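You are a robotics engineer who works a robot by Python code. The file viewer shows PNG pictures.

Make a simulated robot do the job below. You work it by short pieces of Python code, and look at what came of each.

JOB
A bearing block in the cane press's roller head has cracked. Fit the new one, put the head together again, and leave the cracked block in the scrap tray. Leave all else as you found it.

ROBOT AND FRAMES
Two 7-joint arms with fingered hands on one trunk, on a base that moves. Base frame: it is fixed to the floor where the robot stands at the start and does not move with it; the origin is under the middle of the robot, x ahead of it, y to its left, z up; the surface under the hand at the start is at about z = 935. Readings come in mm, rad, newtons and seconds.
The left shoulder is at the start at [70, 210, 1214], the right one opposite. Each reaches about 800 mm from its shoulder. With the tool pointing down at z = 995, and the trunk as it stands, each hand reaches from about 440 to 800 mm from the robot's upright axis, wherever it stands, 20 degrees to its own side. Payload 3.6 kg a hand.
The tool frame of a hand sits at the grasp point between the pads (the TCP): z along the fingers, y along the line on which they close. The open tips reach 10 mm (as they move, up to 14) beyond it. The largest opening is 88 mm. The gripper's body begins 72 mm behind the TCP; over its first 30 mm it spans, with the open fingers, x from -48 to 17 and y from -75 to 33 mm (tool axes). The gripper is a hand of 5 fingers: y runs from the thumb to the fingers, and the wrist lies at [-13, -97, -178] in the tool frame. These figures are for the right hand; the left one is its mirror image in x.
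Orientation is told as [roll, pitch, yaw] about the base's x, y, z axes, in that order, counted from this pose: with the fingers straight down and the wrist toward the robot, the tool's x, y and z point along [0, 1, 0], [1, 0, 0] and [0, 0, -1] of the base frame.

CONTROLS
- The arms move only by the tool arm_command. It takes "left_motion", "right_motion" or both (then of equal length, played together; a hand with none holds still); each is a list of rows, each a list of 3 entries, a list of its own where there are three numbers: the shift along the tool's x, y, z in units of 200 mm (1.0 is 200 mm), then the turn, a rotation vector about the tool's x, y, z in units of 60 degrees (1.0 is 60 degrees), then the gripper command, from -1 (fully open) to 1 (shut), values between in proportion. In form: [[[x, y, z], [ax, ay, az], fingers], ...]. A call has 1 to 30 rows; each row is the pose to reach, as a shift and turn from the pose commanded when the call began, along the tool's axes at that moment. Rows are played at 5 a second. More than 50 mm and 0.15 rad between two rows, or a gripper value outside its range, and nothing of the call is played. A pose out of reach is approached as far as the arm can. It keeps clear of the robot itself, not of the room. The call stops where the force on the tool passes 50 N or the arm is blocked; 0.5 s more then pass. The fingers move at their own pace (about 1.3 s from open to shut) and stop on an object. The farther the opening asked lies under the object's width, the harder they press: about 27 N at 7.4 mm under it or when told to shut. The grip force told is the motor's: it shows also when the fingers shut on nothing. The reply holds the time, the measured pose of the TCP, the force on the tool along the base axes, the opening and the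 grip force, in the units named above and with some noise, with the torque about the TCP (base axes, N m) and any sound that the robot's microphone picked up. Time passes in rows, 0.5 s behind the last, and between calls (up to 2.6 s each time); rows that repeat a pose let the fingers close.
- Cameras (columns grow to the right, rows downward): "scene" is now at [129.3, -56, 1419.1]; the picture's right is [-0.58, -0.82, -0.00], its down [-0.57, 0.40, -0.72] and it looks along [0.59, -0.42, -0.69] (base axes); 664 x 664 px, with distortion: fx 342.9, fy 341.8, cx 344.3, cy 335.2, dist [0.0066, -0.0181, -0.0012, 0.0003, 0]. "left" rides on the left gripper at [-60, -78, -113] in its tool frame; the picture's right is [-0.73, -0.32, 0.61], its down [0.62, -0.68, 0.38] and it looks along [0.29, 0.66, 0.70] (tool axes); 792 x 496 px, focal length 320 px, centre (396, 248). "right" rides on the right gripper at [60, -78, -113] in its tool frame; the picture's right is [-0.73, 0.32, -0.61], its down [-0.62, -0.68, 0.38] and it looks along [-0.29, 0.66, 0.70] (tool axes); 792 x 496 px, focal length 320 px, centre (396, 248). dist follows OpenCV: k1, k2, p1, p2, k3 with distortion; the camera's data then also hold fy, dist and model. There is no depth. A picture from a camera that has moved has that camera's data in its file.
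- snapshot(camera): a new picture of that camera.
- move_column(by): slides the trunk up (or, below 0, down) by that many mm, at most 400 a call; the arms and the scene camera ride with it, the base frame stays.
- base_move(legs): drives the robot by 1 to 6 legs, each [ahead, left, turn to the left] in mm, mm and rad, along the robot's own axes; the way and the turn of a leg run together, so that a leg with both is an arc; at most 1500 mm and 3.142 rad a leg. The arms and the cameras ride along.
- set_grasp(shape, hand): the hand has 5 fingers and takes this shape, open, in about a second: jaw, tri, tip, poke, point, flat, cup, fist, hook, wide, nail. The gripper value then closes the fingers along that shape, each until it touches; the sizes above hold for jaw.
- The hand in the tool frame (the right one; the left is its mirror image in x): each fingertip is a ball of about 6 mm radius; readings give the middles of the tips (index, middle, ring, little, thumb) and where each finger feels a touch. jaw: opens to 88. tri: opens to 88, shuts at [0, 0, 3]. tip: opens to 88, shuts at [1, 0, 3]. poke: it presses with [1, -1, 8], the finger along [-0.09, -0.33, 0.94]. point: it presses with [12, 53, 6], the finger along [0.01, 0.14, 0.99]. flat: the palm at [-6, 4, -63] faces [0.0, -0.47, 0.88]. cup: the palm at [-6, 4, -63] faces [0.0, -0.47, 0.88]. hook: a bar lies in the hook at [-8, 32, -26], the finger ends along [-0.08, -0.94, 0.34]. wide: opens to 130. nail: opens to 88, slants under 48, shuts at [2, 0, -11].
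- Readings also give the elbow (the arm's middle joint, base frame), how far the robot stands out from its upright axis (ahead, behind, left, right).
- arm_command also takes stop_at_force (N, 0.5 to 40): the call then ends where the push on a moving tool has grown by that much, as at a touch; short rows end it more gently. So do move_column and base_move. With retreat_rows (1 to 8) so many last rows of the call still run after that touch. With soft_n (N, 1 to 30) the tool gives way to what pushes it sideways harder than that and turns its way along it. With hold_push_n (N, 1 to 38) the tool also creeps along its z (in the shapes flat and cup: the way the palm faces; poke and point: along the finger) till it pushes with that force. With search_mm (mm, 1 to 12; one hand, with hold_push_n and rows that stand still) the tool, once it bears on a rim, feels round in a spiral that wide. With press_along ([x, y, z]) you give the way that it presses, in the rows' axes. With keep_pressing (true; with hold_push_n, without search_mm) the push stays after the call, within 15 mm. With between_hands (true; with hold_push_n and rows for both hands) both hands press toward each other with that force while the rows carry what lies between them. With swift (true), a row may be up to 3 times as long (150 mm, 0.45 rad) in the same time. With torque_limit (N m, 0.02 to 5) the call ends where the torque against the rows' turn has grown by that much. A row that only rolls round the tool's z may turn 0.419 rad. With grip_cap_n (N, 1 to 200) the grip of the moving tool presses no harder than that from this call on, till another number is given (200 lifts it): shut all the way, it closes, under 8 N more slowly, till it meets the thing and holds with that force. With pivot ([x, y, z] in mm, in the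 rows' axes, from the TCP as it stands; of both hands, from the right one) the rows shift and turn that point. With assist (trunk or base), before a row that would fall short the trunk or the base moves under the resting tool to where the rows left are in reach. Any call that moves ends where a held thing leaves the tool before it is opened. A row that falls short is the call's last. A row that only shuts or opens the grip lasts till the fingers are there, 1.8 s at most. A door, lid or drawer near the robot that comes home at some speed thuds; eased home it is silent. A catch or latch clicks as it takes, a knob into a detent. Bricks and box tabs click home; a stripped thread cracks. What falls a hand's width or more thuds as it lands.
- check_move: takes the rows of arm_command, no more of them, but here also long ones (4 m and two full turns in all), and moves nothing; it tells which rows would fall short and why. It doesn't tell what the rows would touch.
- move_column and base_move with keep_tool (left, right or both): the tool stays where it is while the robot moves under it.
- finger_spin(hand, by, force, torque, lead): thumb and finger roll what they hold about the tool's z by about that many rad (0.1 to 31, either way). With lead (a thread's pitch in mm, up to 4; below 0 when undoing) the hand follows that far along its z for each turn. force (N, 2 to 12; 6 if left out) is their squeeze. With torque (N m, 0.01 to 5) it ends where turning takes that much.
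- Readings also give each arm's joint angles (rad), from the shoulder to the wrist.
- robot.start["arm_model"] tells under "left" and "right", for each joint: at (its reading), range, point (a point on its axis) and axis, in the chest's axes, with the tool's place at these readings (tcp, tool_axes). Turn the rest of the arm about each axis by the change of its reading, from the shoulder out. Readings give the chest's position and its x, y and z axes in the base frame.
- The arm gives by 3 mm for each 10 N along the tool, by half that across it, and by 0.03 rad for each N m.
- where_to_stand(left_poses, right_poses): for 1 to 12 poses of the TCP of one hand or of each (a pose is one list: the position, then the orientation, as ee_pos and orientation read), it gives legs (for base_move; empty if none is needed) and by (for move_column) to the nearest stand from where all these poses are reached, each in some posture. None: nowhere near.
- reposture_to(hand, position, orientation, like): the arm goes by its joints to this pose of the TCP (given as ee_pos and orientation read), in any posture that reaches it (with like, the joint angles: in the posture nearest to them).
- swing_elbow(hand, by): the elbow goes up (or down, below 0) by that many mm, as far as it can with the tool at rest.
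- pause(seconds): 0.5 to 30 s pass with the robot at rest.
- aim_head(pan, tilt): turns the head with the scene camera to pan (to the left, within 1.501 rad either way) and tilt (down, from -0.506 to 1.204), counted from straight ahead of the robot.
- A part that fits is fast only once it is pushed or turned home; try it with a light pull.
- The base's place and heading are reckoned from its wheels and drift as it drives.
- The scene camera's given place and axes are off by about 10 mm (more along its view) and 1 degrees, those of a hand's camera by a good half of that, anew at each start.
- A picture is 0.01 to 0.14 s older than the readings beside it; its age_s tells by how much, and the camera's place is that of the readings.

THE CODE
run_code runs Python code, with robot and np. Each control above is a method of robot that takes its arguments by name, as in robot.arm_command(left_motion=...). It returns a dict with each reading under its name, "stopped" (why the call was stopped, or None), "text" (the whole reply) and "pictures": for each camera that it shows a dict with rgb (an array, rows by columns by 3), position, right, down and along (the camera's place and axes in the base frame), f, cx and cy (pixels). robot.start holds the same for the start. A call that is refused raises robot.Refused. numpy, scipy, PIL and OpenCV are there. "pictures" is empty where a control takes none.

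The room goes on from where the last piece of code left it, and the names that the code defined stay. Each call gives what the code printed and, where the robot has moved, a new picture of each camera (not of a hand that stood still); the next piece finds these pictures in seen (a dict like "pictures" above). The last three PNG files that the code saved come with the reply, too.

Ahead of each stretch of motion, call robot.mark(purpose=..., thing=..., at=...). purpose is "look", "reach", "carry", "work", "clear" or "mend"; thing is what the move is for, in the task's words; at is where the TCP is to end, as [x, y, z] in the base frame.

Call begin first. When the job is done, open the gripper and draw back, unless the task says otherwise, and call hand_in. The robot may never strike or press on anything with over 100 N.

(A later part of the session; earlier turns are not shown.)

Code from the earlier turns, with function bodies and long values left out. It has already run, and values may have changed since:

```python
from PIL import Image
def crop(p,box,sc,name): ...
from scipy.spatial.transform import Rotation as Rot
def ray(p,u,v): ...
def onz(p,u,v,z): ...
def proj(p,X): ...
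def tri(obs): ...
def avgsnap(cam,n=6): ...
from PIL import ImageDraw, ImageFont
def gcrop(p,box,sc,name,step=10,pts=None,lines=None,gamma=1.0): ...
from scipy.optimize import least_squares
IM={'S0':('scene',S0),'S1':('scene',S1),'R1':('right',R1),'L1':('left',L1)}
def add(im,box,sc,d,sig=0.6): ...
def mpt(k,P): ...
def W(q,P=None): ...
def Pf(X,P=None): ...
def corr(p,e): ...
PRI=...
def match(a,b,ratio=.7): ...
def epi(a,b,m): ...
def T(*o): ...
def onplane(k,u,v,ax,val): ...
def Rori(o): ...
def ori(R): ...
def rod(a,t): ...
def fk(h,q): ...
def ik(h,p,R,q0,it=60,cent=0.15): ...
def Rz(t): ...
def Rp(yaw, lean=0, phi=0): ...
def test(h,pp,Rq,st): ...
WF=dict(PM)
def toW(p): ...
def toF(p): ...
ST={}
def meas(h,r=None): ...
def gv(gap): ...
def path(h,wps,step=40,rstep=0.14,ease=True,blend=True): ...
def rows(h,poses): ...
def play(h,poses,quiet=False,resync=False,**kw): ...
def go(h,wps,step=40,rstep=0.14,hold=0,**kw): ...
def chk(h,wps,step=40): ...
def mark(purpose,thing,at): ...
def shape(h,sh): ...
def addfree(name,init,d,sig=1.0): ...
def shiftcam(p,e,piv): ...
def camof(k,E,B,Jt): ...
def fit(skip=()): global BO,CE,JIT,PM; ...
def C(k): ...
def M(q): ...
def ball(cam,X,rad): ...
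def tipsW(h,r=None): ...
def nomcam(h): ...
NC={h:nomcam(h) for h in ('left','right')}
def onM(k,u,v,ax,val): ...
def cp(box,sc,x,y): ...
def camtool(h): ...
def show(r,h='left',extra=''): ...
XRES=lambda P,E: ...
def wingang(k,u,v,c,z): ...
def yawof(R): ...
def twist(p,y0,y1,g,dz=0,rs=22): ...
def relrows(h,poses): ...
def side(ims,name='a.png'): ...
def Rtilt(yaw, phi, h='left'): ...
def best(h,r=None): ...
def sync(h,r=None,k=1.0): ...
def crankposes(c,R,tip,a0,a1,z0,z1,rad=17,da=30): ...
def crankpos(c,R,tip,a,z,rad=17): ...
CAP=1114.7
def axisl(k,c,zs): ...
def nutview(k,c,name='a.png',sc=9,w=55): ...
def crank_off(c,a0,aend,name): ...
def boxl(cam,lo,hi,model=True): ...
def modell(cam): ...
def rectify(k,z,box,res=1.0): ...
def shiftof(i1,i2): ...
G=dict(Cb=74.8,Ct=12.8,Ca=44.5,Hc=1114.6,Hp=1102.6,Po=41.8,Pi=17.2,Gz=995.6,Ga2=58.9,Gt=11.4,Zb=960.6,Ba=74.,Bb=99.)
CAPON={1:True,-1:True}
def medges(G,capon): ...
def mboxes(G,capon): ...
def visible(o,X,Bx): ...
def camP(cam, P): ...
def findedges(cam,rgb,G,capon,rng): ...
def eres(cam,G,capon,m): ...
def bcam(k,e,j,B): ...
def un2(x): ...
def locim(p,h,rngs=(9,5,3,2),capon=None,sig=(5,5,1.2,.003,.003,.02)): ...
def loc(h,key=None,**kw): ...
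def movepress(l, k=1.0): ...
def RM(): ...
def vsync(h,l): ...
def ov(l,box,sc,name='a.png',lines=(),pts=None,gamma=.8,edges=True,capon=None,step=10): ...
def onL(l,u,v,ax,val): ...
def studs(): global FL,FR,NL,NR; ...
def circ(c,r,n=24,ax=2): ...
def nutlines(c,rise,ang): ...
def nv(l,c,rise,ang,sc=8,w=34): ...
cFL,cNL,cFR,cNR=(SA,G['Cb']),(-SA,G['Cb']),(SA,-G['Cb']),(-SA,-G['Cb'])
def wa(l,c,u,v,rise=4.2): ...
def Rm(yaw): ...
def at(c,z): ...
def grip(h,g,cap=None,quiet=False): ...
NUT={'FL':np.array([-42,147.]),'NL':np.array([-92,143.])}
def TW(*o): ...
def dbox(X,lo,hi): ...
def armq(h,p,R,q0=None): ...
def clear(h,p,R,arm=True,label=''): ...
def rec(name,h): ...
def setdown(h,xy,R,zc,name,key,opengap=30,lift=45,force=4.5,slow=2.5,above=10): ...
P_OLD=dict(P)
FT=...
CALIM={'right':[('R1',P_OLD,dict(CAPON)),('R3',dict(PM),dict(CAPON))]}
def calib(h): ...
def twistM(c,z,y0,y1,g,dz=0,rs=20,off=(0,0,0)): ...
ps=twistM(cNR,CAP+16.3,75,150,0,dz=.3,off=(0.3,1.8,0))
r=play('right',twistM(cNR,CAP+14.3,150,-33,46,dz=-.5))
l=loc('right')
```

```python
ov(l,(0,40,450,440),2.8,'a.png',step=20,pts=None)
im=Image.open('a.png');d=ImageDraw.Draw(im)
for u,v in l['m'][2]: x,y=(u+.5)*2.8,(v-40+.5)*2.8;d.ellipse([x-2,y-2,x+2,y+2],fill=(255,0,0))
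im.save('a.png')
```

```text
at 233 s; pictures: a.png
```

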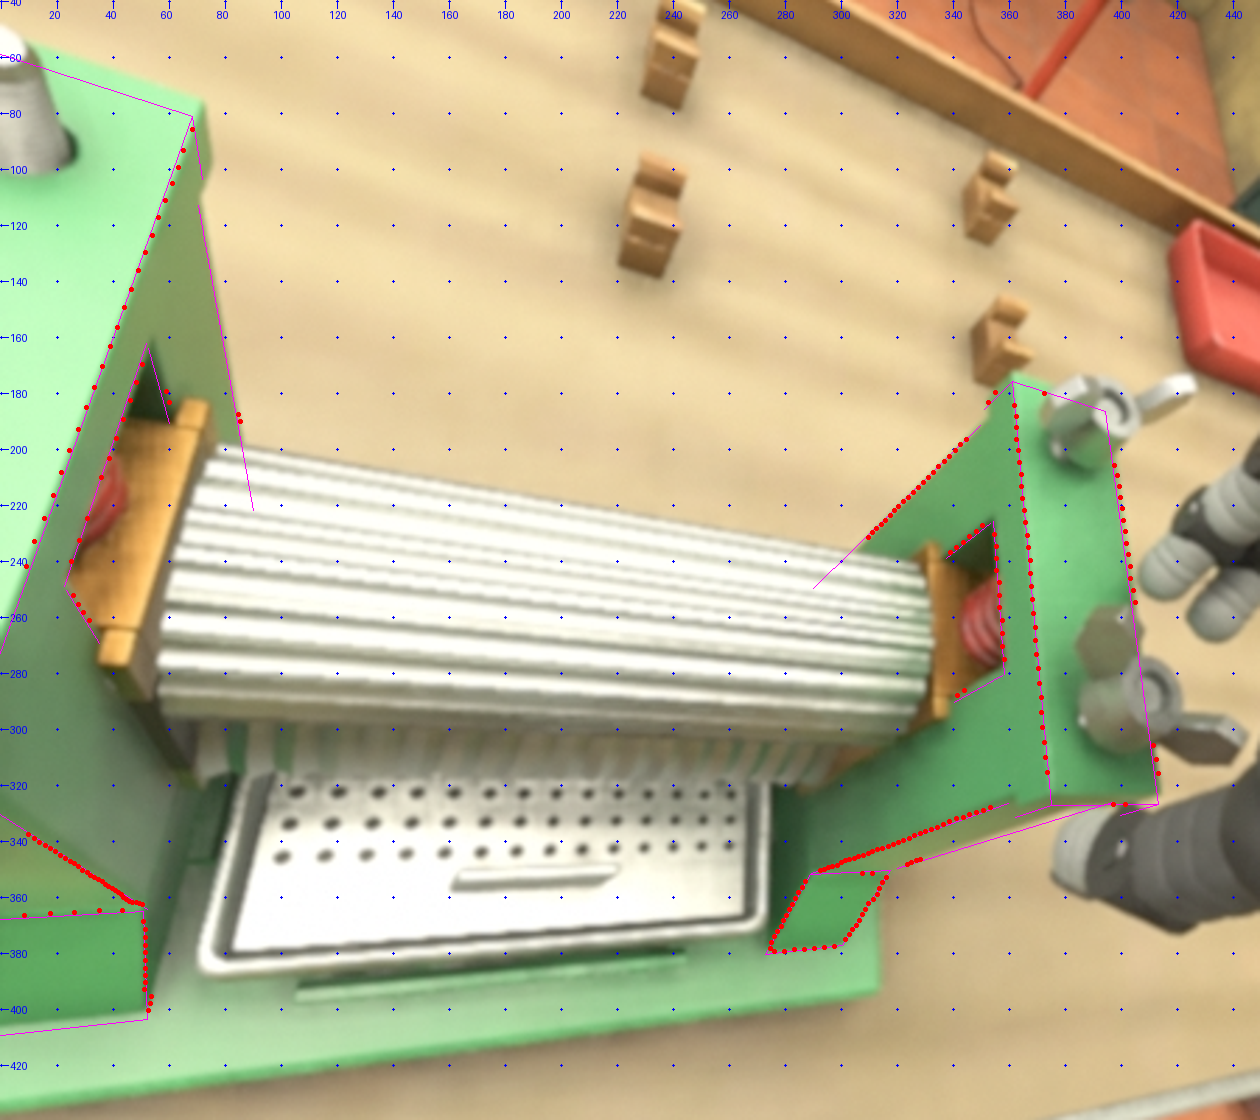

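```python
def ew(cam,G,capon,m):
    idx=m[0];cnt=np.bincount(idx)[idx] if len(idx) else idx;E=medges(G,capon)
    d=(E[idx,0]+(E[idx,1]-E[idx,0])*m[1][:,None]-cam['position'])@cam['along']
    return 1/np.sqrt(.5**2+cnt*(.25**2+(.2*320/d)**2))
P_NEW=dict(PM)
old=['L3','L4','L6','L7','L10','L11','L12','L13','L14','L16','L17','R1','L1'];new=['L20','L21','L22','L23','L24','L25','L26','L27','L28','L30','L31','L33','L34','L36','L37','L38','R3','R4','R5','R6']
ks=old+new;GN=[k for k in G if k not in('Ba','Bb','Hc')];ng=len(GN)
def bcam2(k,e,j,df):
    q=bcam(k,e,j,BO);q['f']=319.5+df;return q
def un3(x):
    g=dict(G);g.update(zip(GN,x[:ng]));P1=dict(PM);P1.update(X=x[ng],Y=x[ng+1],th=x[ng+2]);P2=dict(PM);P2.update(X=x[ng+3],Y=x[ng+4],th=x[ng+5])
    return g,P1,P2,{'left':x[ng+6:ng+12],'right':x[ng+12:ng+18]},{'left':x[ng+18],'right':x[ng+19]},x[ng+20:].reshape(-1,6)
def cams3(x):
    g,P1,P2,E,df,J=un3(x);return g,[camP(bcam2(k,E[IM[k][0]],J[i],df[IM[k][0]]),P1 if k in old else P2) for i,k in enumerate(ks)]
x=np.r_[[G[k] for k in GN],P_OLD['X'],P_OLD['Y'],P_OLD['th'],PM['X'],PM['Y'],PM['th'],CE['left'],CE['right'],0,0,np.zeros(6*len(ks))]
from scipy.sparse import lil_matrix
for rng in (8,5,3,2.5):
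    g,cs=cams3(x);ms=[findedges(c,IM[k][1]['rgb'],g,CAPON,rng) for c,k in zip(cs,ks)];ws=[ew(c,g,CAPON,m) for c,m in zip(cs,ms)]
    def res(x):
        g,P1,P2,E,df,J=un3(x);g,cs=cams3(x);r=[]
        for c,m,w in zip(cs,ms,ws):
            e=eres(c,g,CAPON,m);k_=max(.8,rng/3);r.append(np.sign(e)*k_*np.sqrt(np.log1p((e/k_)**2))*w)
        r+=[(J/[1.,1.,.6,.001,.001,.001]).ravel(),E['left']/PRI['left'],E['right']/PRI['right']/2,np.concatenate([(proj(dict(corr(NC[h],E[h]),f=319.5+df[h]),X)[0]-uv)/sg for h,X,uv,sg in FT]),np.array([g[k]-G[k] for k in GN])/1.5,np.array(list(df.values()))/3]
        return np.concatenate(r)
    n0=len(res(x));Sp=lil_matrix((n0,len(x)),dtype=int);Sp[:,:ng+20]=1;o=0
    for i,m in enumerate(ms): Sp[o:o+len(m[0]),ng+20+6*i:ng+26+6*i]=1;o+=len(m[0])
    for i in range(6*len(ks)): Sp[o+i,ng+20+i]=1
    x=least_squares(res,x,x_scale='jac',jac_sparsity=Sp,max_nfev=15,tr_options=dict(atol=1e-10,btol=1e-10)).x
g,P1,P2,E,df,J=un3(x);g,cs=cams3(x);print({k:round(float(v),2) for k,v in g.items()},df)
for Pp in (P1,P2): print(toF([Pp['X'],Pp['Y'],0]),np.degrees(Pp['th']-WF['th']))
for h in E: print(h,CE[h][:3],np.degrees(CE[h][3:]),'->',E[h][:3],np.degrees(E[h][3:]))
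for i,k in enumerate(ks): print(k,len(ms[i][0]),round(np.median(np.abs(eres(cs[i],g,CAPON,ms[i]))),2),J[i][:3],np.degrees(J[i][3:]))
```

```text
{'Cb': 74.87, 'Ct': 12.56, 'Ca': 44.7, 'Hc': 1114.6, 'Hp': 1102.55, 'Po': 41.59, 'Pi': 16.69, 'Gz': 996.21, 'Ga2': 59.33, 'Gt': 11.66, 'Zb': 960.61, 'Ba': 74.0, 'Bb': 99.0} {'left': np.float64(0.11803094581355066), 'right': np.float64(0.9188203454751699)}
[-9.01 -0.63  0.  ] 0.005128714120130711
[-8.4  -3.87  0.  ] 0.5521589062728838
left [-1.22 -3.38  3.01] [-0.39  0.31  0.02] -> [-0.97 -3.3   3.15] [-0.42  0.19 -0.16]
right [ -6.8    3.5  -13.32] [-0.96 -0.56 -0.11] -> [ -6.73   3.92 -14.08] [-0.82 -0.57 -0.17]
L3 374 0.68 [ 1.83 -0.42 -0.28] [-0.01  0.   -0.02]
L4 344 0.59 [ 1.09 -0.37 -0.18] [ 0.01 -0.01  0.  ]
L6 188 0.28 [ 0.26 -0.96  0.03] [-0.    0.02  0.01]
L7 182 0.31 [ 0.23  0.79 -0.2 ] [-0.01  0.   -0.01]
L10 185 0.43 [-0.24 -0.13  0.64] [-0.   -0.02 -0.05]
L11 356 0.25 [ 0.11  0.56 -0.11] [-0.03 -0.   -0.01]
L12 343 0.26 [ 0.8   0.56 -0.94] [-0.02  0.    0.  ]
L13 337 0.26 [ 0.    0.71 -0.14] [-0.01  0.02  0.01]
L14 350 0.25 [-0.62  0.93 -0.54] [-0.02  0.   -0.  ]
L16 349 0.38 [-0.1   0.2  -0.18] [0.03 0.06 0.03]
L17 305 0.46 [-0.79 -0.11  0.29] [0.02 0.   0.05]
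R1 330 0.46 [ 0.61  0.25 -0.37] [ 0.01 -0.01 -0.03]
L1 173 0.48 [ 0.44 -0.61  0.26] [ 0.02 -0.01  0.  ]
L20 323 0.47 [-0.34  0.28 -0.46] [-0.    0.01  0.01]
L21 314 0.46 [-0.75  0.77  0.25] [-0.01 -0.02 -0.  ]
L22 258 0.48 [-0.75 -1.37  0.63] [ 0.06 -0.01 -0.01]
L23 326 0.53 [ 1.15 -0.27 -0.34] [-0.    0.    0.01]
L24 352 0.47 [ 0.15 -1.24  0.15] [0.01 0.   0.01]
L25 376 0.5 [-0.25 -0.11  0.12] [-0.   -0.03 -0.04]
L26 323 0.27 [ 0.38  0.16 -0.12] [-0.02  0.04  0.01]
L27 307 0.45 [-0.07  0.13  0.48] [-0.   -0.02  0.01]
L28 162 0.44 [-0.14  0.03  0.29] [-0.01 -0.02  0.01]
L30 323 0.27 [-0.54  0.49  0.69] [-0.02  0.02 -0.02]
L31 290 0.52 [0.52 0.27 0.35] [-0.   -0.02  0.  ]
L33 200 0.49 [-0.64  0.86 -0.54] [-0.01  0.   -0.  ]
L34 84 0.36 [-0.26 -0.48 -0.7 ] [ 0.   -0.01 -0.02]
L36 402 0.51 [ 0.    0.59 -0.15] [ 0.   -0.04  0.05]
L37 185 0.41 [ 0.54 -0.48  0.82] [-0.02 -0.    0.  ]
L38 197 0.53 [ 0.04 -1.32 -0.1 ] [ 0.05  0.03 -0.03]
R3 345 0.47 [ 0.81 -0.73  0.44] [ 0.02  0.01 -0.02]
R4 294 0.47 [ 0.74 -1.57  0.05] [0.   0.03 0.04]
R5 233 0.46 [-0.26 -1.09  0.61] [ 0.02 -0.    0.03]
R6 260 0.55 [-0.48  0.21 -0.94] [-0.01 -0.   -0.03]
at 233 s; pictures: none, as the robot has not moved
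```

```python
G.update(g);CE.update({h:E[h].copy() for h in E});PM.update(X=P2['X'],Y=P2['Y'],th=P2['th']);SA=30.
cFL,cNL,cFR,cNR=(SA,G['Cb']),(-SA,G['Cb']),(SA,-G['Cb']),(-SA,-G['Cb']);studs()
def locim(p,h,rngs=(9,6,4,3,2.5),capon=None,sig=(2.5,2.5,.8,.0012,.0012,.004)):
    capon=capon or CAPON;c0=camP(corr(p,CE[h]),PM);piv=c0['position'].copy();x=np.zeros(6);sig=np.array(sig)
    for rng in rngs:
        c=shiftcam(c0,x,piv);m=findedges(c,p['rgb'],G,capon,rng);w=ew(c,G,capon,m);k_=max(.8,rng/3)
        def f(x):
            e=eres(shiftcam(c0,x,piv),G,capon,m);return np.r_[np.sign(e)*k_*np.sqrt(np.log1p((e/k_)**2))*w,x/sig]
        o=least_squares(f,x,x_scale=sig);x=o.x
    cam=shiftcam(c0,x,piv);n=corr(NC[h],CE[h])
    Rt=np.stack([cam[k] for k in('right','down','along')],1)@np.stack([n[k] for k in('right','down','along')],1).T;Rt=Rot.from_matrix(Rt).as_matrix()
    tp=cam['position']-Rt@n['position'];sd=np.sqrt(np.diag(np.linalg.inv(o.jac.T@o.jac)))
    return dict(cam=cam,p=tp,R=Rt,x=x,n=len(m[0]),med=np.median(np.abs(eres(cam,G,capon,m))) if len(m[0]) else 9,sd=sd,rgb=p['rgb'],c0=c0,m=m)
l=loc('right');vsync('right',l)
side([nv(l,cNR,5,57,10,30)],'b.png')
print(wa(l,cNR,403,263,5))
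off=np.array([0.3,1.8,0])
r=go('right',[(at(cNR,CAP+14)-Rm(-33)@off,Rm(-33),34)],quiet=True)
r=grip('right',0,12)
ps=twistM(cNR,CAP+14,-33,55,0,dz=2.5,off=off)
r=play('right',ps+[ps[-1]]*2,torque_limit=.4);print(r['right_fingertips'])
l=loc('right','R7');gcrop(IM['R7'][1],(375,265,445,335),9,'a.png',gamma=.8)
```

```text
loc right: tool in head frame [ -31.04  -77.3  1128.64] ori [ -0.04   0.01 -32.98] corr [-0.48  0.77  0.1 ] [-0.04 -0.    0.06] n=251 med=0.49 sd=[0.25 0.26 0.22]
(np.float64(50.0), np.float64(13.5))
t=235.6 right P=[ -40.9   -77.59 1130.4 ] ori=[ -0.06   0.06 -32.37] F=[-0.47  0.17  0.1 ] T=[0.01 0.03 0.01] gap=10.7 gf=8.6 stop=None | cam P=[ -39.96  -78.44 1129.17] cmd=[ -39.36  -78.32 1128.7 ]
   > left_mean force: [-0.14, 0.02, -0.22]
   > right_mean force: [0.01, -0.05, 0.12]
   > right_touch: [[3.9, 8.5, 3.9], [-4.9, 8.5, 4.7], -, -, [-0.3, -4.2, 3.0]]
   > right joints allow a turn about the tool's z of: [1.047, -3.665]
[[7.3, 11.9, 3.6], [-8.4, 11.7, 2.5], [-20.5, -5.9, -51.3], [-30.0, -6.4, -56.2], [0.1, -8.8, 2.7]]
t=238.7 right P=[ -39.52  -81.34 1131.4 ] ori=[-0.06  0.06 55.81] F=[-2.68 -2.83 -0.4 ] T=[0.   0.03 0.03] gap=10.7 gf=12.1 stop=None | cam P=[ -38.89  -81.33 1130.89] cmd=[ -38.45  -80.69 1131.2 ]
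   > left_mean force: [0.06, 0.17, -0.17]
   > right_mean force: [-4.19, -1.61, -0.57]
   > right_touch: [[5.5, 6.6, 2.5], [-3.8, 8.5, 4.8], -, -, [-1.3, -4.7, 1.6]]
   > right joints allow a turn about the tool's z of: [2.443, -0.175]
[[6.8, 9.9, 2.0], [-6.5, 11.8, 3.1], [-20.1, -3.7, -55.3], [-31.9, -4.7, -59.8], [-0.3, -9.1, 1.7]]
loc right: tool in head frame [ -31.17  -76.58 1130.84] ori [-0.05  0.01 55.15] corr [0.12 0.58 0.01] [ 0.01  0.03 -0.01] n=274 med=0.45 sd=[0.38 0.32 0.32]
at 239 s; pictures: scene, right, b.png, a.png
```

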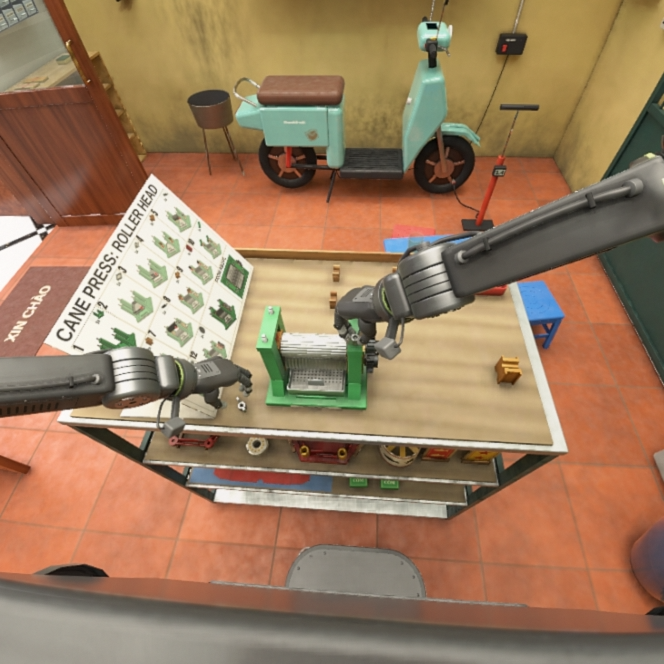

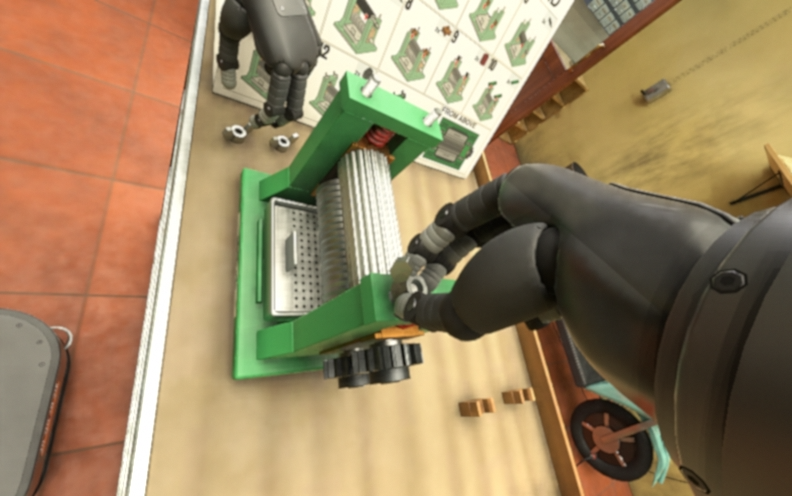

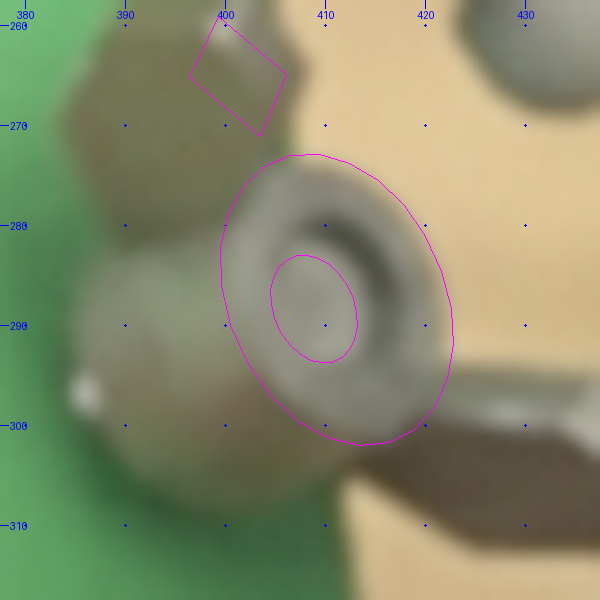

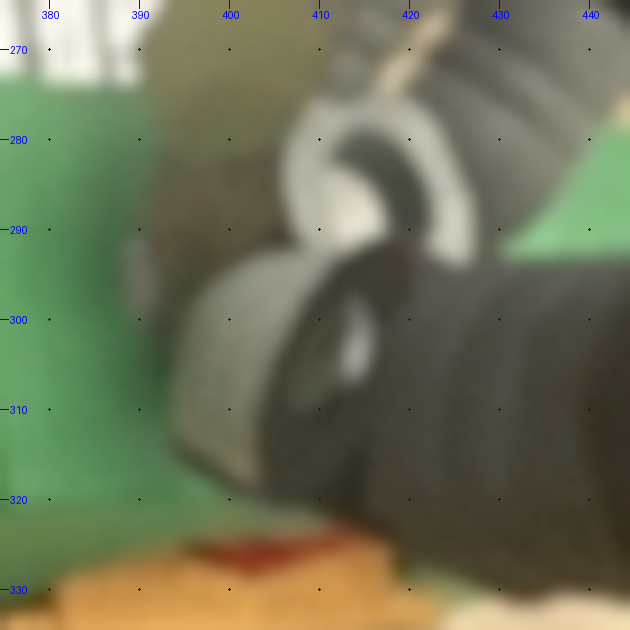

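```python
NUT.update(NR=np.array([-90,-175.]),FR=np.array([-40,-178.]))
clear('right',(*NUT['NR'],953),Rp(55));clear('right',(*NUT['FR'],953),Rp(55));clear('right',(*NUT['FR'],1020),Rp(55))
mark('carry','wing nut, near right',[*NUT['NR'],953])
p=ST['right']['p']+[-1.0,-.5,0]
r=go('right',[(p+[0,0,3],None,0),(p+[0,0,16],None,0)],step=4,stop_at_force=8)
assert not r['stopped']
r=go('right',[(p+[-4,-8,28],None,0),((NUT['NR'][0]+5,NUT['NR'][1]+6,CAP+25),Rp(55),0),((*NUT['NR'],1080),Rp(55),0),((*NUT['NR'],963),Rp(55),0)],step=40)
r=setdown('right',NUT['NR'],Rp(55),953,'wing nut, near right','nutNR')
IM['R8']=('right',avgsnap('right',1));gcrop(IM['R8'][1],(310,240,470,390),6,'b.png',gamma=.8)
mark('reach','wing nut, far right',at(cFR,CAP+14))
r=go('right',[((-80,-170,1150),Rp(45),34),(at(cFR,CAP+42),Rm(20),34)],step=45)
l=loc('right','R9');vsync('right',l)
side([nv(l,cFR,5,110,10,30)])
```

```text
sheet 330(#11) head 32(#12) table 34(#6) ikerr 0.0 margin 0.47 elbow [-193. -490. 1305.]
 sheet 334(#11) head 12(#11) table 34(#6) ikerr 0.0 margin 0.39 elbow [-171. -468. 1323.]
 sheet 348(#11) head 12(#11) table 100(#6) ikerr 0.0 margin 0.37 elbow [-172. -485. 1370.]
t=240.3 right P=[ -40.64  -82.43 1147.9 ] ori=[ 0.11  0.17 55.64] F=[ 0.95 -0.02 -0.4 ] T=[-0.04 -0.01 -0.02] gap=9.9 gf=12.3 stop=None | cam P=[ -38.67  -81.39 1146.24] cmd=[ -39.45  -81.19 1147.2 ]
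   > right_touch: [[5.6, 9.1, 1.9], [-4.2, 10.3, 5.3], -, -, [-0.3, -3.9, 3.6]]
   > right joints allow a turn about the tool's z of: [2.443, -0.175]
t=242.9 right P=[ -92.53 -174.91  962.4 ] ori=[ 0.06  0.06 54.95] F=[-0.75  0.39 -0.2 ] T=[-0.03  0.03  0.01] gap=9.7 gf=11.9 stop=None | cam P=[ -90.4  -174.73  962.52] cmd=[ -90. -175.  963.]
   > right_touch: [[6.0, 7.4, 2.7], [-5.1, 10.1, 6.1], -, -, [0.1, -2.4, 3.2]]
   > right joints allow a turn about the tool's z of: [1.047, -0.524]
t=244.8 right P=[ -89.78 -175.31  954.7 ] ori=[-0.06  0.   54.95] F=[0.36 0.53 0.3 ] T=[-0.03  0.01 -0.01] gap=10.1 gf=12.3 stop=stopped in row 7 (right hand): the force on the tool changed by as much as was asked; the commanded pose now lies on the row's line, as far along as the tool got | cam P=[ -90.19 -174.03  955.1 ] cmd=[ -89.99 -174.67  954.9 ]
   > right_touch: [[7.0, 7.5, 3.0], [-5.4, 10.0, 5.7], -, -, [-0.5, -3.9, 3.3]]
   > right joints allow a turn about the tool's z of: [1.047, -0.524]
   > stopped in row 7 (right hand): the force on the tool changed by as much as was asked; the commanded pose now lies on the row's line, as far along as the tool got
t=250.1 right P=[  20.86  -79.69 1157.2 ] ori=[ 0.06  0.4  20.69] F=[ 0.03 -0.1  -1.  ] T=[ 0.02 -0.    0.  ] gap=35.1 gf=0.1 stop=None | cam P=[  22.69  -79.26 1156.23] cmd=[  22.32  -78.46 1156.7 ]
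   > right joints allow a turn about the tool's z of: [1.745, -0.698]
loc right: tool in head frame [  29.67  -74.77 1155.51] ori [ 0.18  0.33 20.11] corr [-0.73  0.94 -0.76] [-0.02 -0.01  0.01] n=375 med=0.54 sd=[0.21 0.26 0.26]
at 250 s; pictures: scene, right, b.png, a.png
```

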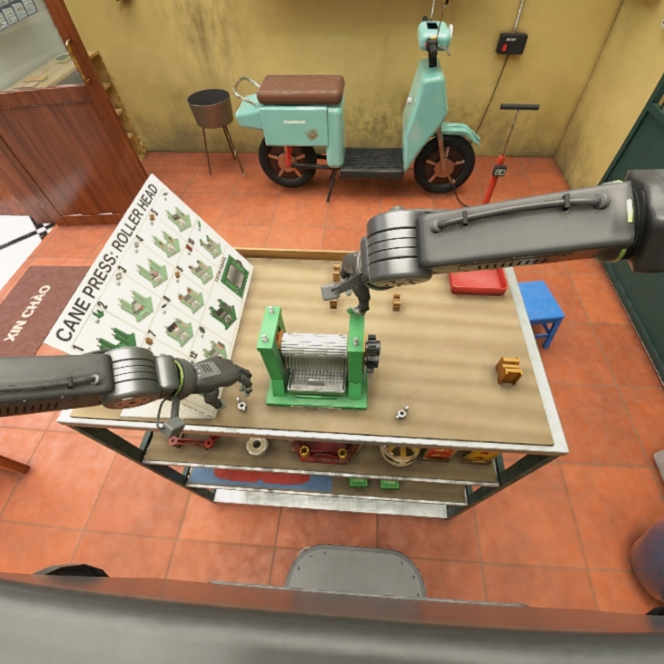

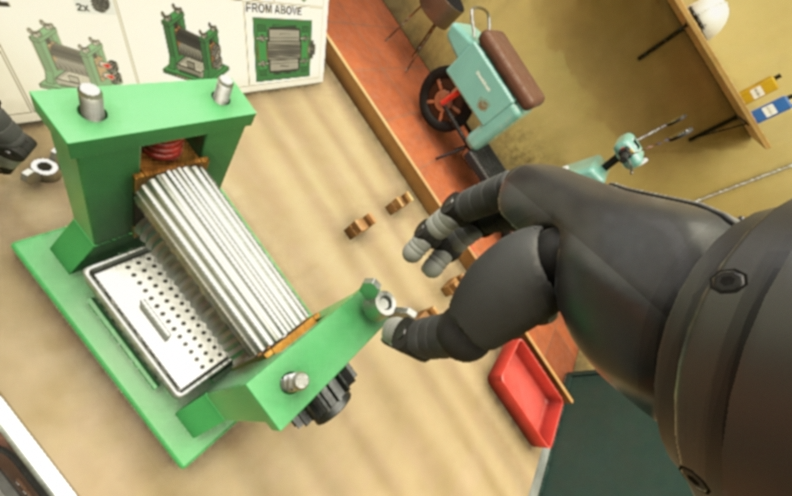

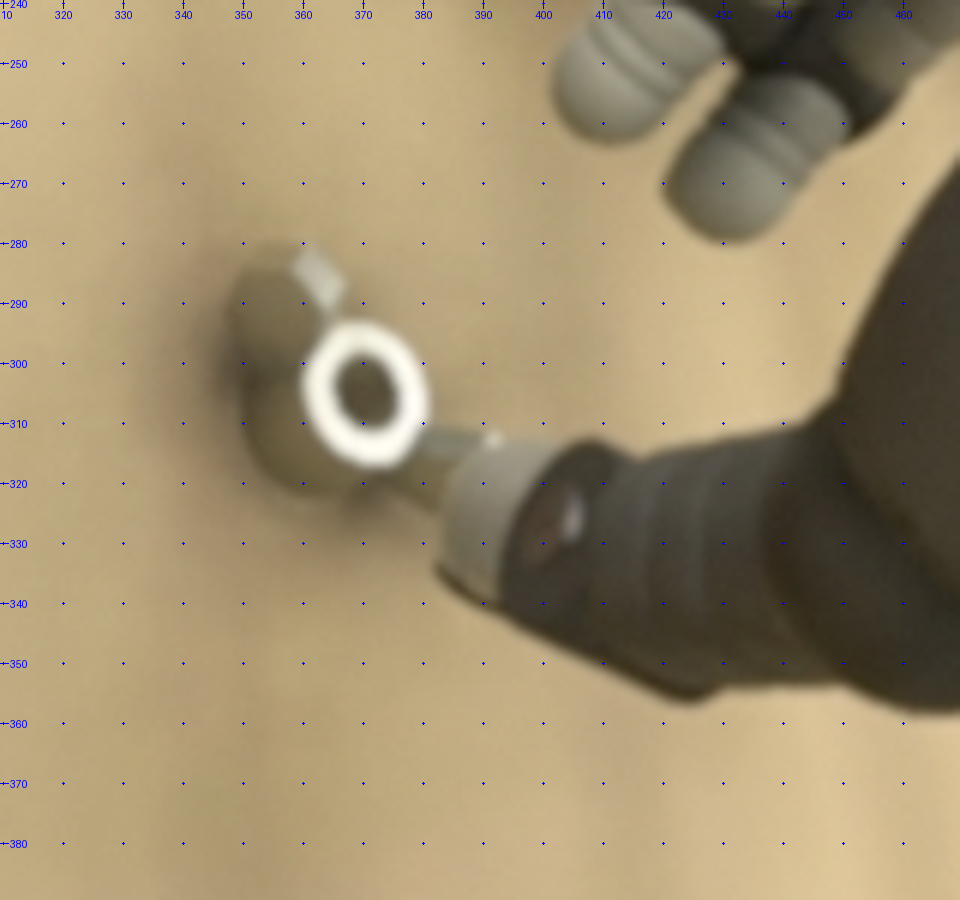

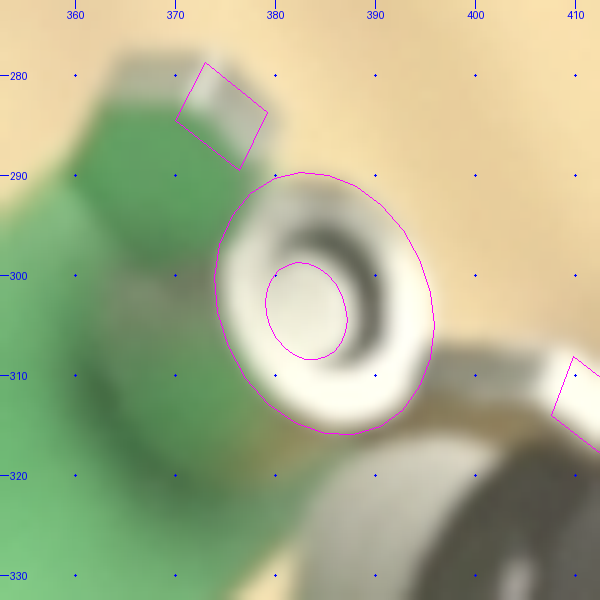

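```python
r=go('right',[(at(cFR,CAP+14)-Rm(20)@off,Rm(20),32)],step=12,quiet=True)
mark('work','wing nut, far right',at(cFR,CAP+32))
r=grip('right',0,12)
ps=twistM(cFR,CAP+14,20,55,0,dz=3,off=off)
r=play('right',ps+[ps[-1]]*2,torque_limit=.4);print(r['right_fingertips'])
fz=r['right_mean force'][2];print(fz)
if fz>-2:
    mark('carry','wing nut, far right',[*NUT['FR'],953])
    p=ST['right']['p']
    r=go('right',[(p+[0,0,15],None,0)],step=4,stop_at_force=8)
    assert not r['stopped']
    r=go('right',[(p+[-4,-8,28],None,0),((NUT['FR'][0]+5,NUT['FR'][1]-2,CAP+25),Rp(55),0),((NUT['FR'][0],NUT['FR'][1]-4,1080),Rp(55),0),((*NUT['FR'],964),Rp(55),0)],step=40)
    r=setdown('right',NUT['FR'],Rp(55),954,'wing nut, far right','nutFR')
IM['R10']=('right',avgsnap('right',1));gcrop(IM['R10'][1],(270,240,470,390),5,'b.png',gamma=.8)
```

```text
t=253.7 right P=[  20.86  -79.37 1130.6 ] ori=[-0.11 -0.29 20.86] F=[2.01 1.26 1.9 ] T=[-0.   -0.05 -0.04] gap=10.0 gf=12.0 stop=None | cam P=[  22.05  -80.45 1131.09] cmd=[  20.74  -79.37 1128.7 ]
   > left_mean force: [-0.11, 0.05, 0.03]
   > right_mean force: [0.73, -0.13, 0.46]
   > right_touch: [[5.2, 5.8, 3.9], [-3.5, 8.1, 7.5], -, -, [0.4, -6.4, 1.3]]
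   > right joints allow a turn about the tool's z of: [1.745, -0.698]
[[8.2, 8.1, 2.6], [-7.3, 10.5, 3.3], [-20.2, -6.4, -50.8], [-29.9, -7.2, -55.6], [0.0, -10.6, 1.5]]
t=256.6 right P=[  20.59  -80.5  1132.3 ] ori=[ 0.11 -0.4  55.64] F=[ 0.77  0.56 -0.5 ] T=[ 0.03 -0.01  0.03] gap=9.8 gf=10.3 stop=None | cam P=[  21.65  -78.93 1131.92] cmd=[  21.55  -80.11 1131.7 ]
   > left_mean force: [-0.08, -0.11, 0.04]
   > right_mean force: [-0.05, 1.08, -0.51]
   > right_touch: [[4.9, 5.8, 2.8], [-5.2, 6.5, 5.2], -, -, [-0.3, -5.9, 2.4]]
   > right joints allow a turn about the tool's z of: [2.269, 0.0]
[[8.2, 8.1, 2.6], [-7.0, 10.0, 2.2], [-21.2, -3.2, -55.2], [-30.8, -5.0, -58.8], [1.2, -11.5, 2.2]]
-0.51
t=258.1 right P=[  21.6   -80.71 1148.2 ] ori=[-0.   -0.4  55.64] F=[1.14 0.04 0.2 ] T=[ 0.   -0.01  0.02] gap=8.4 gf=8.4 stop=None | cam P=[  22.7   -80.47 1147.44] cmd=[  21.55  -80.11 1146.7 ]
   > right_touch: [[5.1, 6.4, 4.4], [-3.9, 6.7, 4.0], -, -, [-0.3, -6.2, 2.9]]
   > right joints allow a turn about the tool's z of: [2.269, 0.0]
t=261.5 right P=[ -39.26 -179.68  964.2 ] ori=[ 0.   -0.52 55.07] F=[ 0.32 -0.01 -0.5 ] T=[ 0.   -0.04  0.02] gap=8.5 gf=8.8 stop=None | cam P=[ -37.33 -178.06  963.44] cmd=[ -40. -178.  964.]
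   > right_touch: [[4.3, 4.9, 3.9], [-6.4, 7.0, 3.8], -, -, [-0.9, -5.9, 3.0]]
   > right joints allow a turn about the tool's z of: [2.443, -0.349]
t=263.6 right P=[ -38.82 -178.39  956.1 ] ori=[ 0.   -0.52 55.07] F=[ 0.33 -0.73  2.5 ] T=[ 0.01 -0.02 -0.03] gap=8.8 gf=11.9 stop=stopped in row 8 (right hand): the force on the tool changed by as much as was asked; the commanded pose now lies on the row's line, as far along as the tool got | cam P=[ -38.79 -178.4   955.34] cmd=[ -38.81 -178.39  955.72]
   > right_touch: [[3.8, 5.2, 2.9], [-4.2, 8.6, 5.0], -, -, [-0.6, -5.8, 2.2]]
   > right joints allow a turn about the tool's z of: [1.222, -0.349]
   > stopped in row 8 (right hand): the force on the tool changed by as much as was asked; the commanded pose now lies on the row's line, as far along as the tool got
at 267 s; pictures: scene, right, b.png
```

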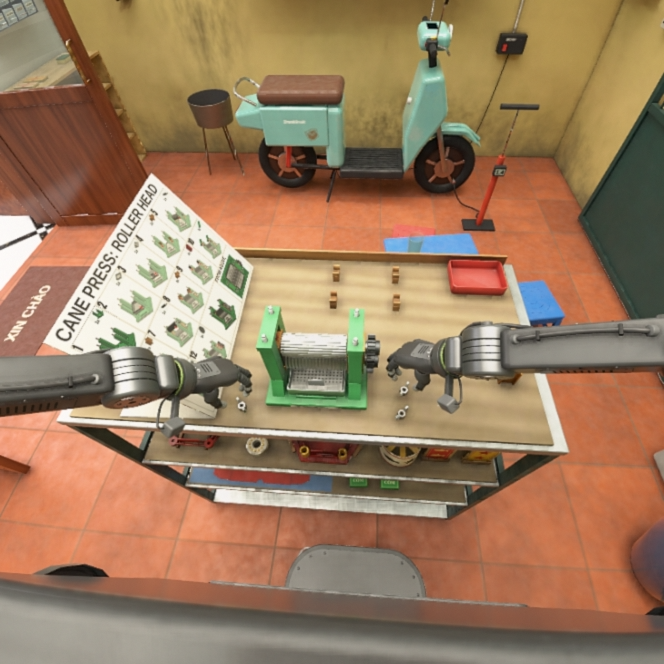

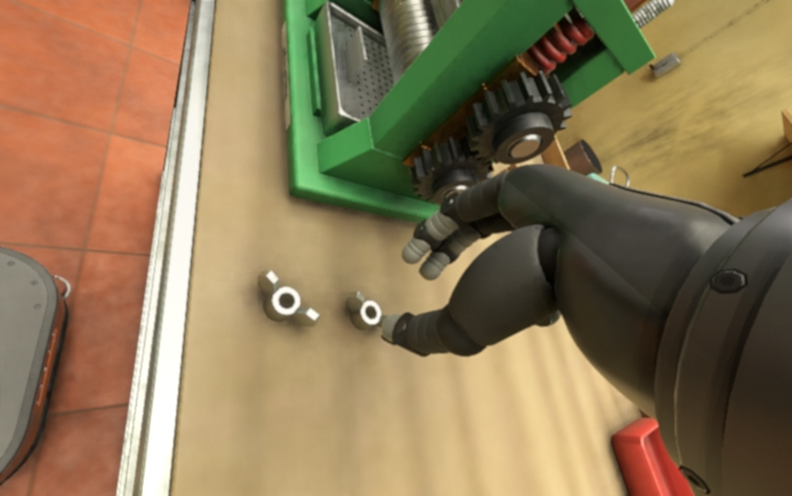

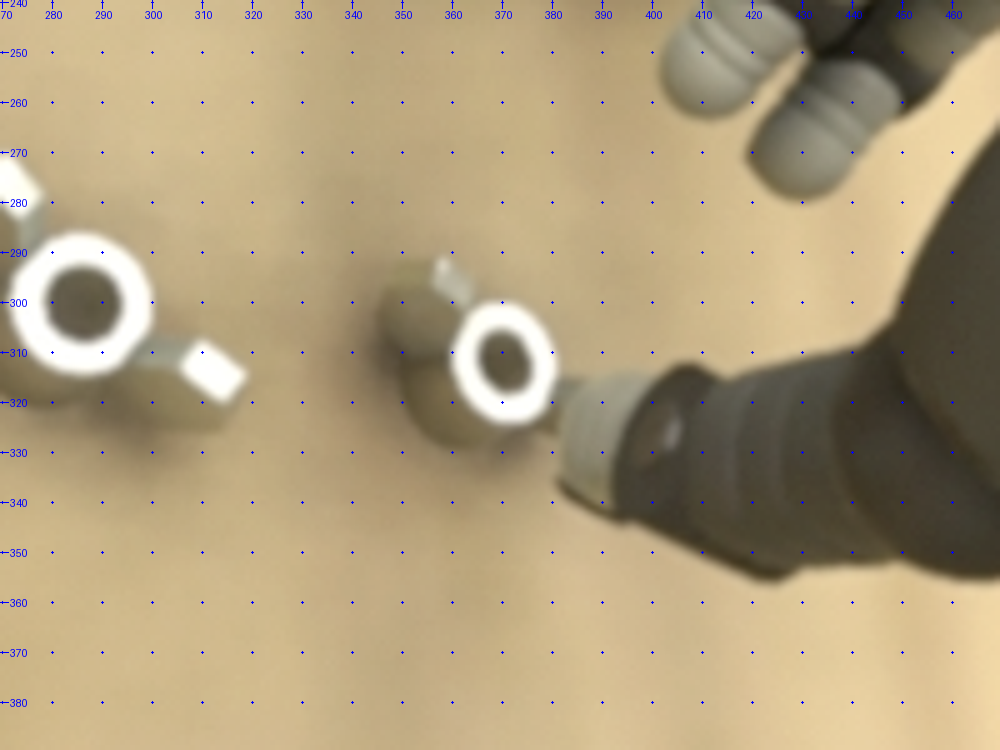

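```python
def Rml(yaw,lean=0,phi=0): return RM()@Rp(yaw,lean,phi)
def Rtab(Rh,dyaw): return Rz(np.radians(dyaw))@Rh
cR,cL=(0,-G['Cb']),(0,G['Cb'])
RcR=Rml(90,10)
mark('reach','right cap',at(cR,1113))
r=go('right',[((-35,-182,1150),Rp(65,3),42),(at(cR,1150),RcR,44)],step=45)
l=loc('right','R11');vsync('right',l)
r=go('right',[(at(cR,1113),RcR,44)],step=8,stop_at_force=6)
l=loc('right','R12');print(r['right_fingertips'])
IM['L39']=('left',avgsnap('left',1))
gcrop(IM['L39'][1],(0,0,330,200),3.5,'a.png',step=0)
```

```text
t=268.7 right P=[  -8.29  -77.31 1149.  ] ori=[-9.85  0.46 90.48] F=[0.07 0.44 0.3 ] T=[-0.01  0.05 -0.03] gap=42.2 gf=0.2 stop=None | cam P=[  -6.37  -77.02 1148.75] cmd=[  -7.68  -78.75 1150.  ]
   > right joints allow a turn about the tool's z of: [0.0, -1.745]
loc right: tool in head frame [   0.07  -72.51 1149.11] ori [-9.93  0.44 89.79] corr [-1.42  0.8   0.36] [ 0.04  0.04 -0.14] n=305 med=0.49 sd=[0.31 0.26 0.35]
t=270.8 right P=[  -8.49  -79.68 1110.4 ] ori=[-9.91 -0.17 90.53] F=[0.11 0.66 0.4 ] T=[ 0.01  0.   -0.01] gap=42.2 gf=0.2 stop=None | cam P=[  -6.07  -79.26 1111.63] cmd=[  -7.68  -78.75 1113.  ]
   > right joints allow a turn about the tool's z of: [0.0, -2.094]
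loc right: tool in head frame [   0.87  -74.87 1111.45] ori [-9.89 -0.07 89.74] corr [-0.65  0.51 -0.14] [ 0.02  0.05 -0.  ] n=269 med=0.48 sd=[0.29 0.28 0.33]
[[8.0, 26.9, 3.3], [-7.2, 26.5, 3.2], [-21.4, -4.2, -47.1], [-31.1, -7.1, -52.5], [-0.3, -27.8, 2.6]]
at 271 s; pictures: scene, right, a.png
```

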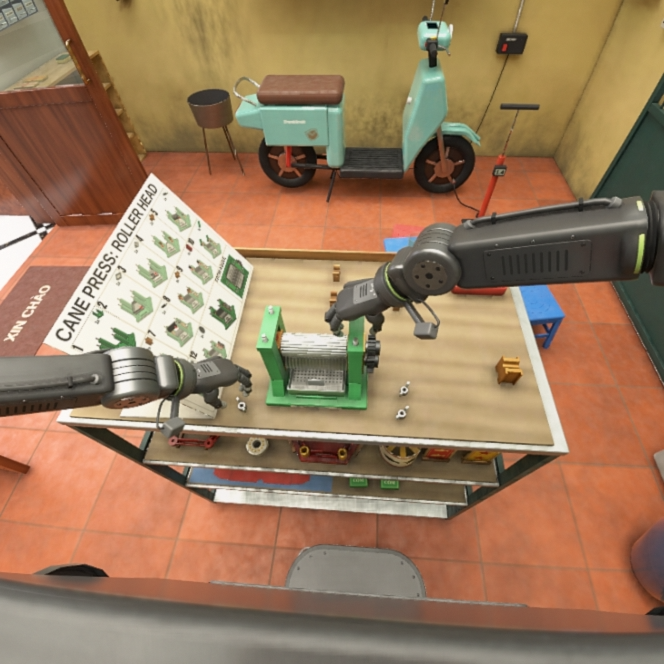

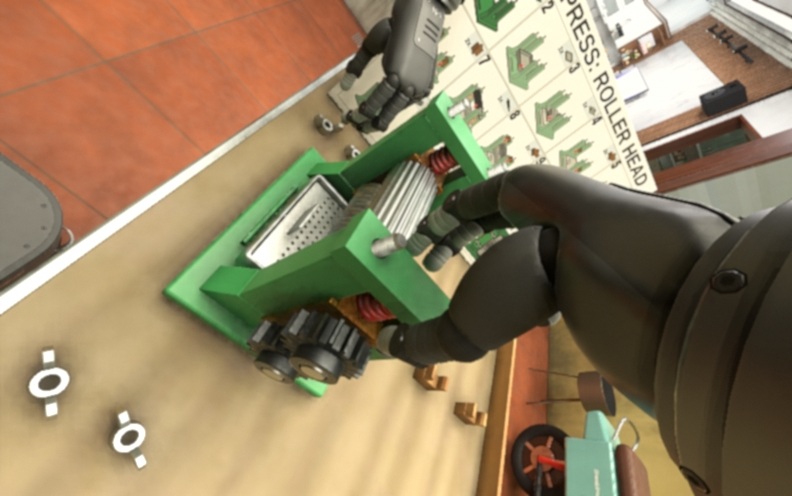

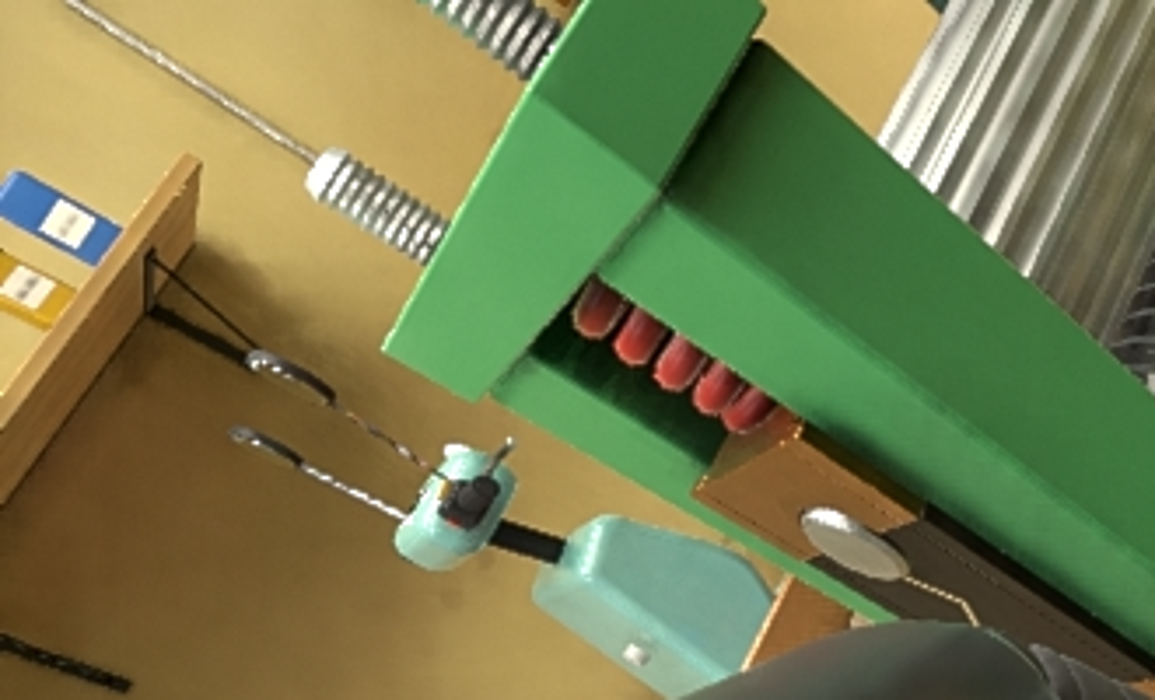

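```python
vsync('right',l)
r=go('right',[(at(cR,1112.8),RcR,36)],quiet=True)
r=grip('right',10,14);r=play('right',[(ST['right']['p'],ST['right']['R'],10)]*2)
l=loc('right','R13');GR={'capR':dict(p=l['p'].copy(),R=l['R'].copy(),tips=r['right_fingertips'])}
```

```text
t=272.8 right P=[  -9.64  -80.35 1113.4 ] ori=[-10.31  -0.11  91.05] F=[ 0.6  -0.23 -1.3 ] T=[-0.    0.04  0.  ] gap=20.4 gf=13.2 stop=None | cam P=[  -7.6   -79.8  1111.89] cmd=[  -7.68  -78.75 1112.8 ]
   > left_mean force: [0.01, 0.08, -0.25]
   > right_mean force: [0.08, 0.02, 0.25]
   > right_touch: [[8.2, 13.7, 3.1], [-7.0, 12.7, 2.9], -, -, [-0.1, -13.1, 2.5]]
   > right joints allow a turn about the tool's z of: [0.0, -2.094]
[[7.9, 17.4, 2.3], [-6.8, 17.5, 2.6], [-21.3, -6.2, -50.9], [-29.5, -6.7, -56.5], [0.4, -16.6, 2.2]]
t=273.3 right P=[  -9.71  -80.48 1113.4 ] ori=[-10.31  -0.11  91.05] F=[-0.87 -0.9   0.2 ] T=[ 0.01 -0.05 -0.02] gap=20.6 gf=14.1 stop=None | cam P=[  -7.55  -79.94 1111.92] cmd=[  -7.68  -78.75 1112.8 ]
   > left_mean force: [0.02, 0.04, -0.29]
   > right_mean force: [0.33, -0.29, 0.07]
   > right_touch: [[8.5, 12.8, 3.4], [-7.3, 13.3, 3.1], -, -, [0.0, -13.0, 2.4]]
   > right joints allow a turn about the tool's z of: [0.0, -2.094]
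loc right: tool in head frame [  -0.3   -74.89 1112.57] ori [-10.28  -0.02  90.23] corr [-0.41  1.15  0.62] [ 0.03  0.01 -0.01] n=282 med=0.50 sd=[0.28 0.23 0.28]
at 273 s; pictures: scene, right
```

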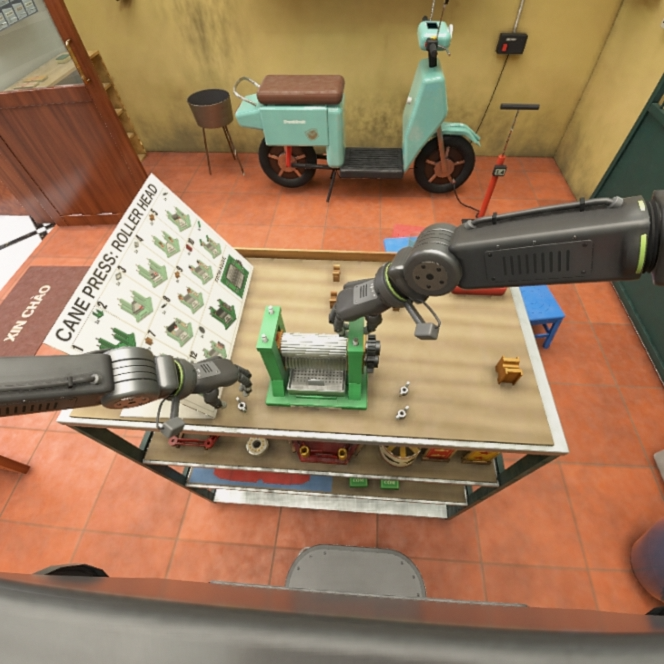

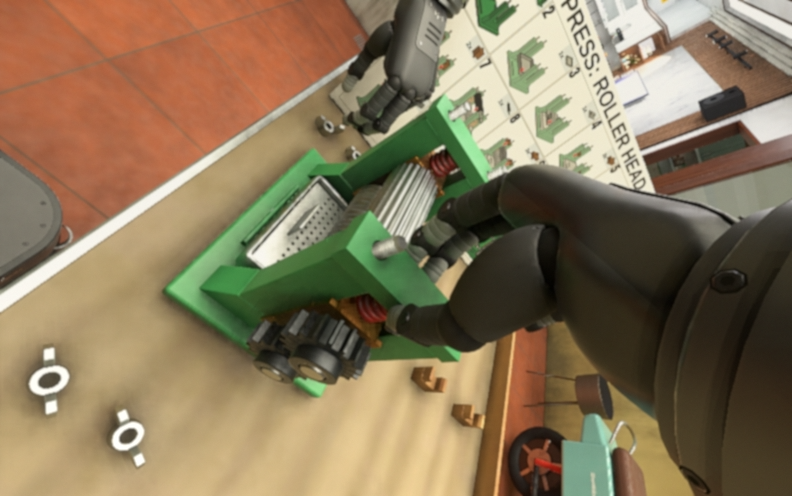

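```python
PL={'capR':np.array([42,-200.])}
mark('carry','right cap',[*PL['capR'],955])
p=ST['right']['p']
r=go('right',[(p+[0,0,36],None,None)],step=4,stop_at_force=8,hold=2);print(r['right_fingertips'])
CAPON[-1]=False
l=loc('right','R14')
gcrop(l['rgb'],(290,170,490,400),5,'a.png',gamma=.8)
```

```text
t=275.9 right P=[  -9.9   -80.85 1148.7 ] ori=[-10.31   0.    91.05] F=[-0.7  -0.11 -2.4 ] T=[ 0.01 -0.03  0.03] gap=20.7 gf=14.0 stop=None | cam P=[  -8.98  -79.51 1149.12] cmd=[  -7.68  -78.75 1148.8 ]
   > left_mean force: [0.25, 0.11, 0.34]
   > right_mean force: [-0.15, -0.15, -1.89]
   > right_touch: [[6.6, 12.7, 2.7], [-6.4, 12.6, 3.2], -, -, [-0.3, -13.2, 1.7]]
   > right joints allow a turn about the tool's z of: [0.0, -1.92]
[[6.6, 17.0, 3.0], [-6.8, 17.5, 2.6], [-21.1, -4.2, -54.6], [-31.3, -4.6, -58.7], [0.2, -15.8, 1.3]]
loc right: tool in head frame [  -0.9   -75.78 1149.24] ori [-10.33  -0.07  90.25] corr [ 0.2  -0.06  0.04] [ 0.09  0.05 -0.18] n=284 med=0.49 sd=[0.35 0.28 0.35]
at 276 s; pictures: scene, right, a.png
```

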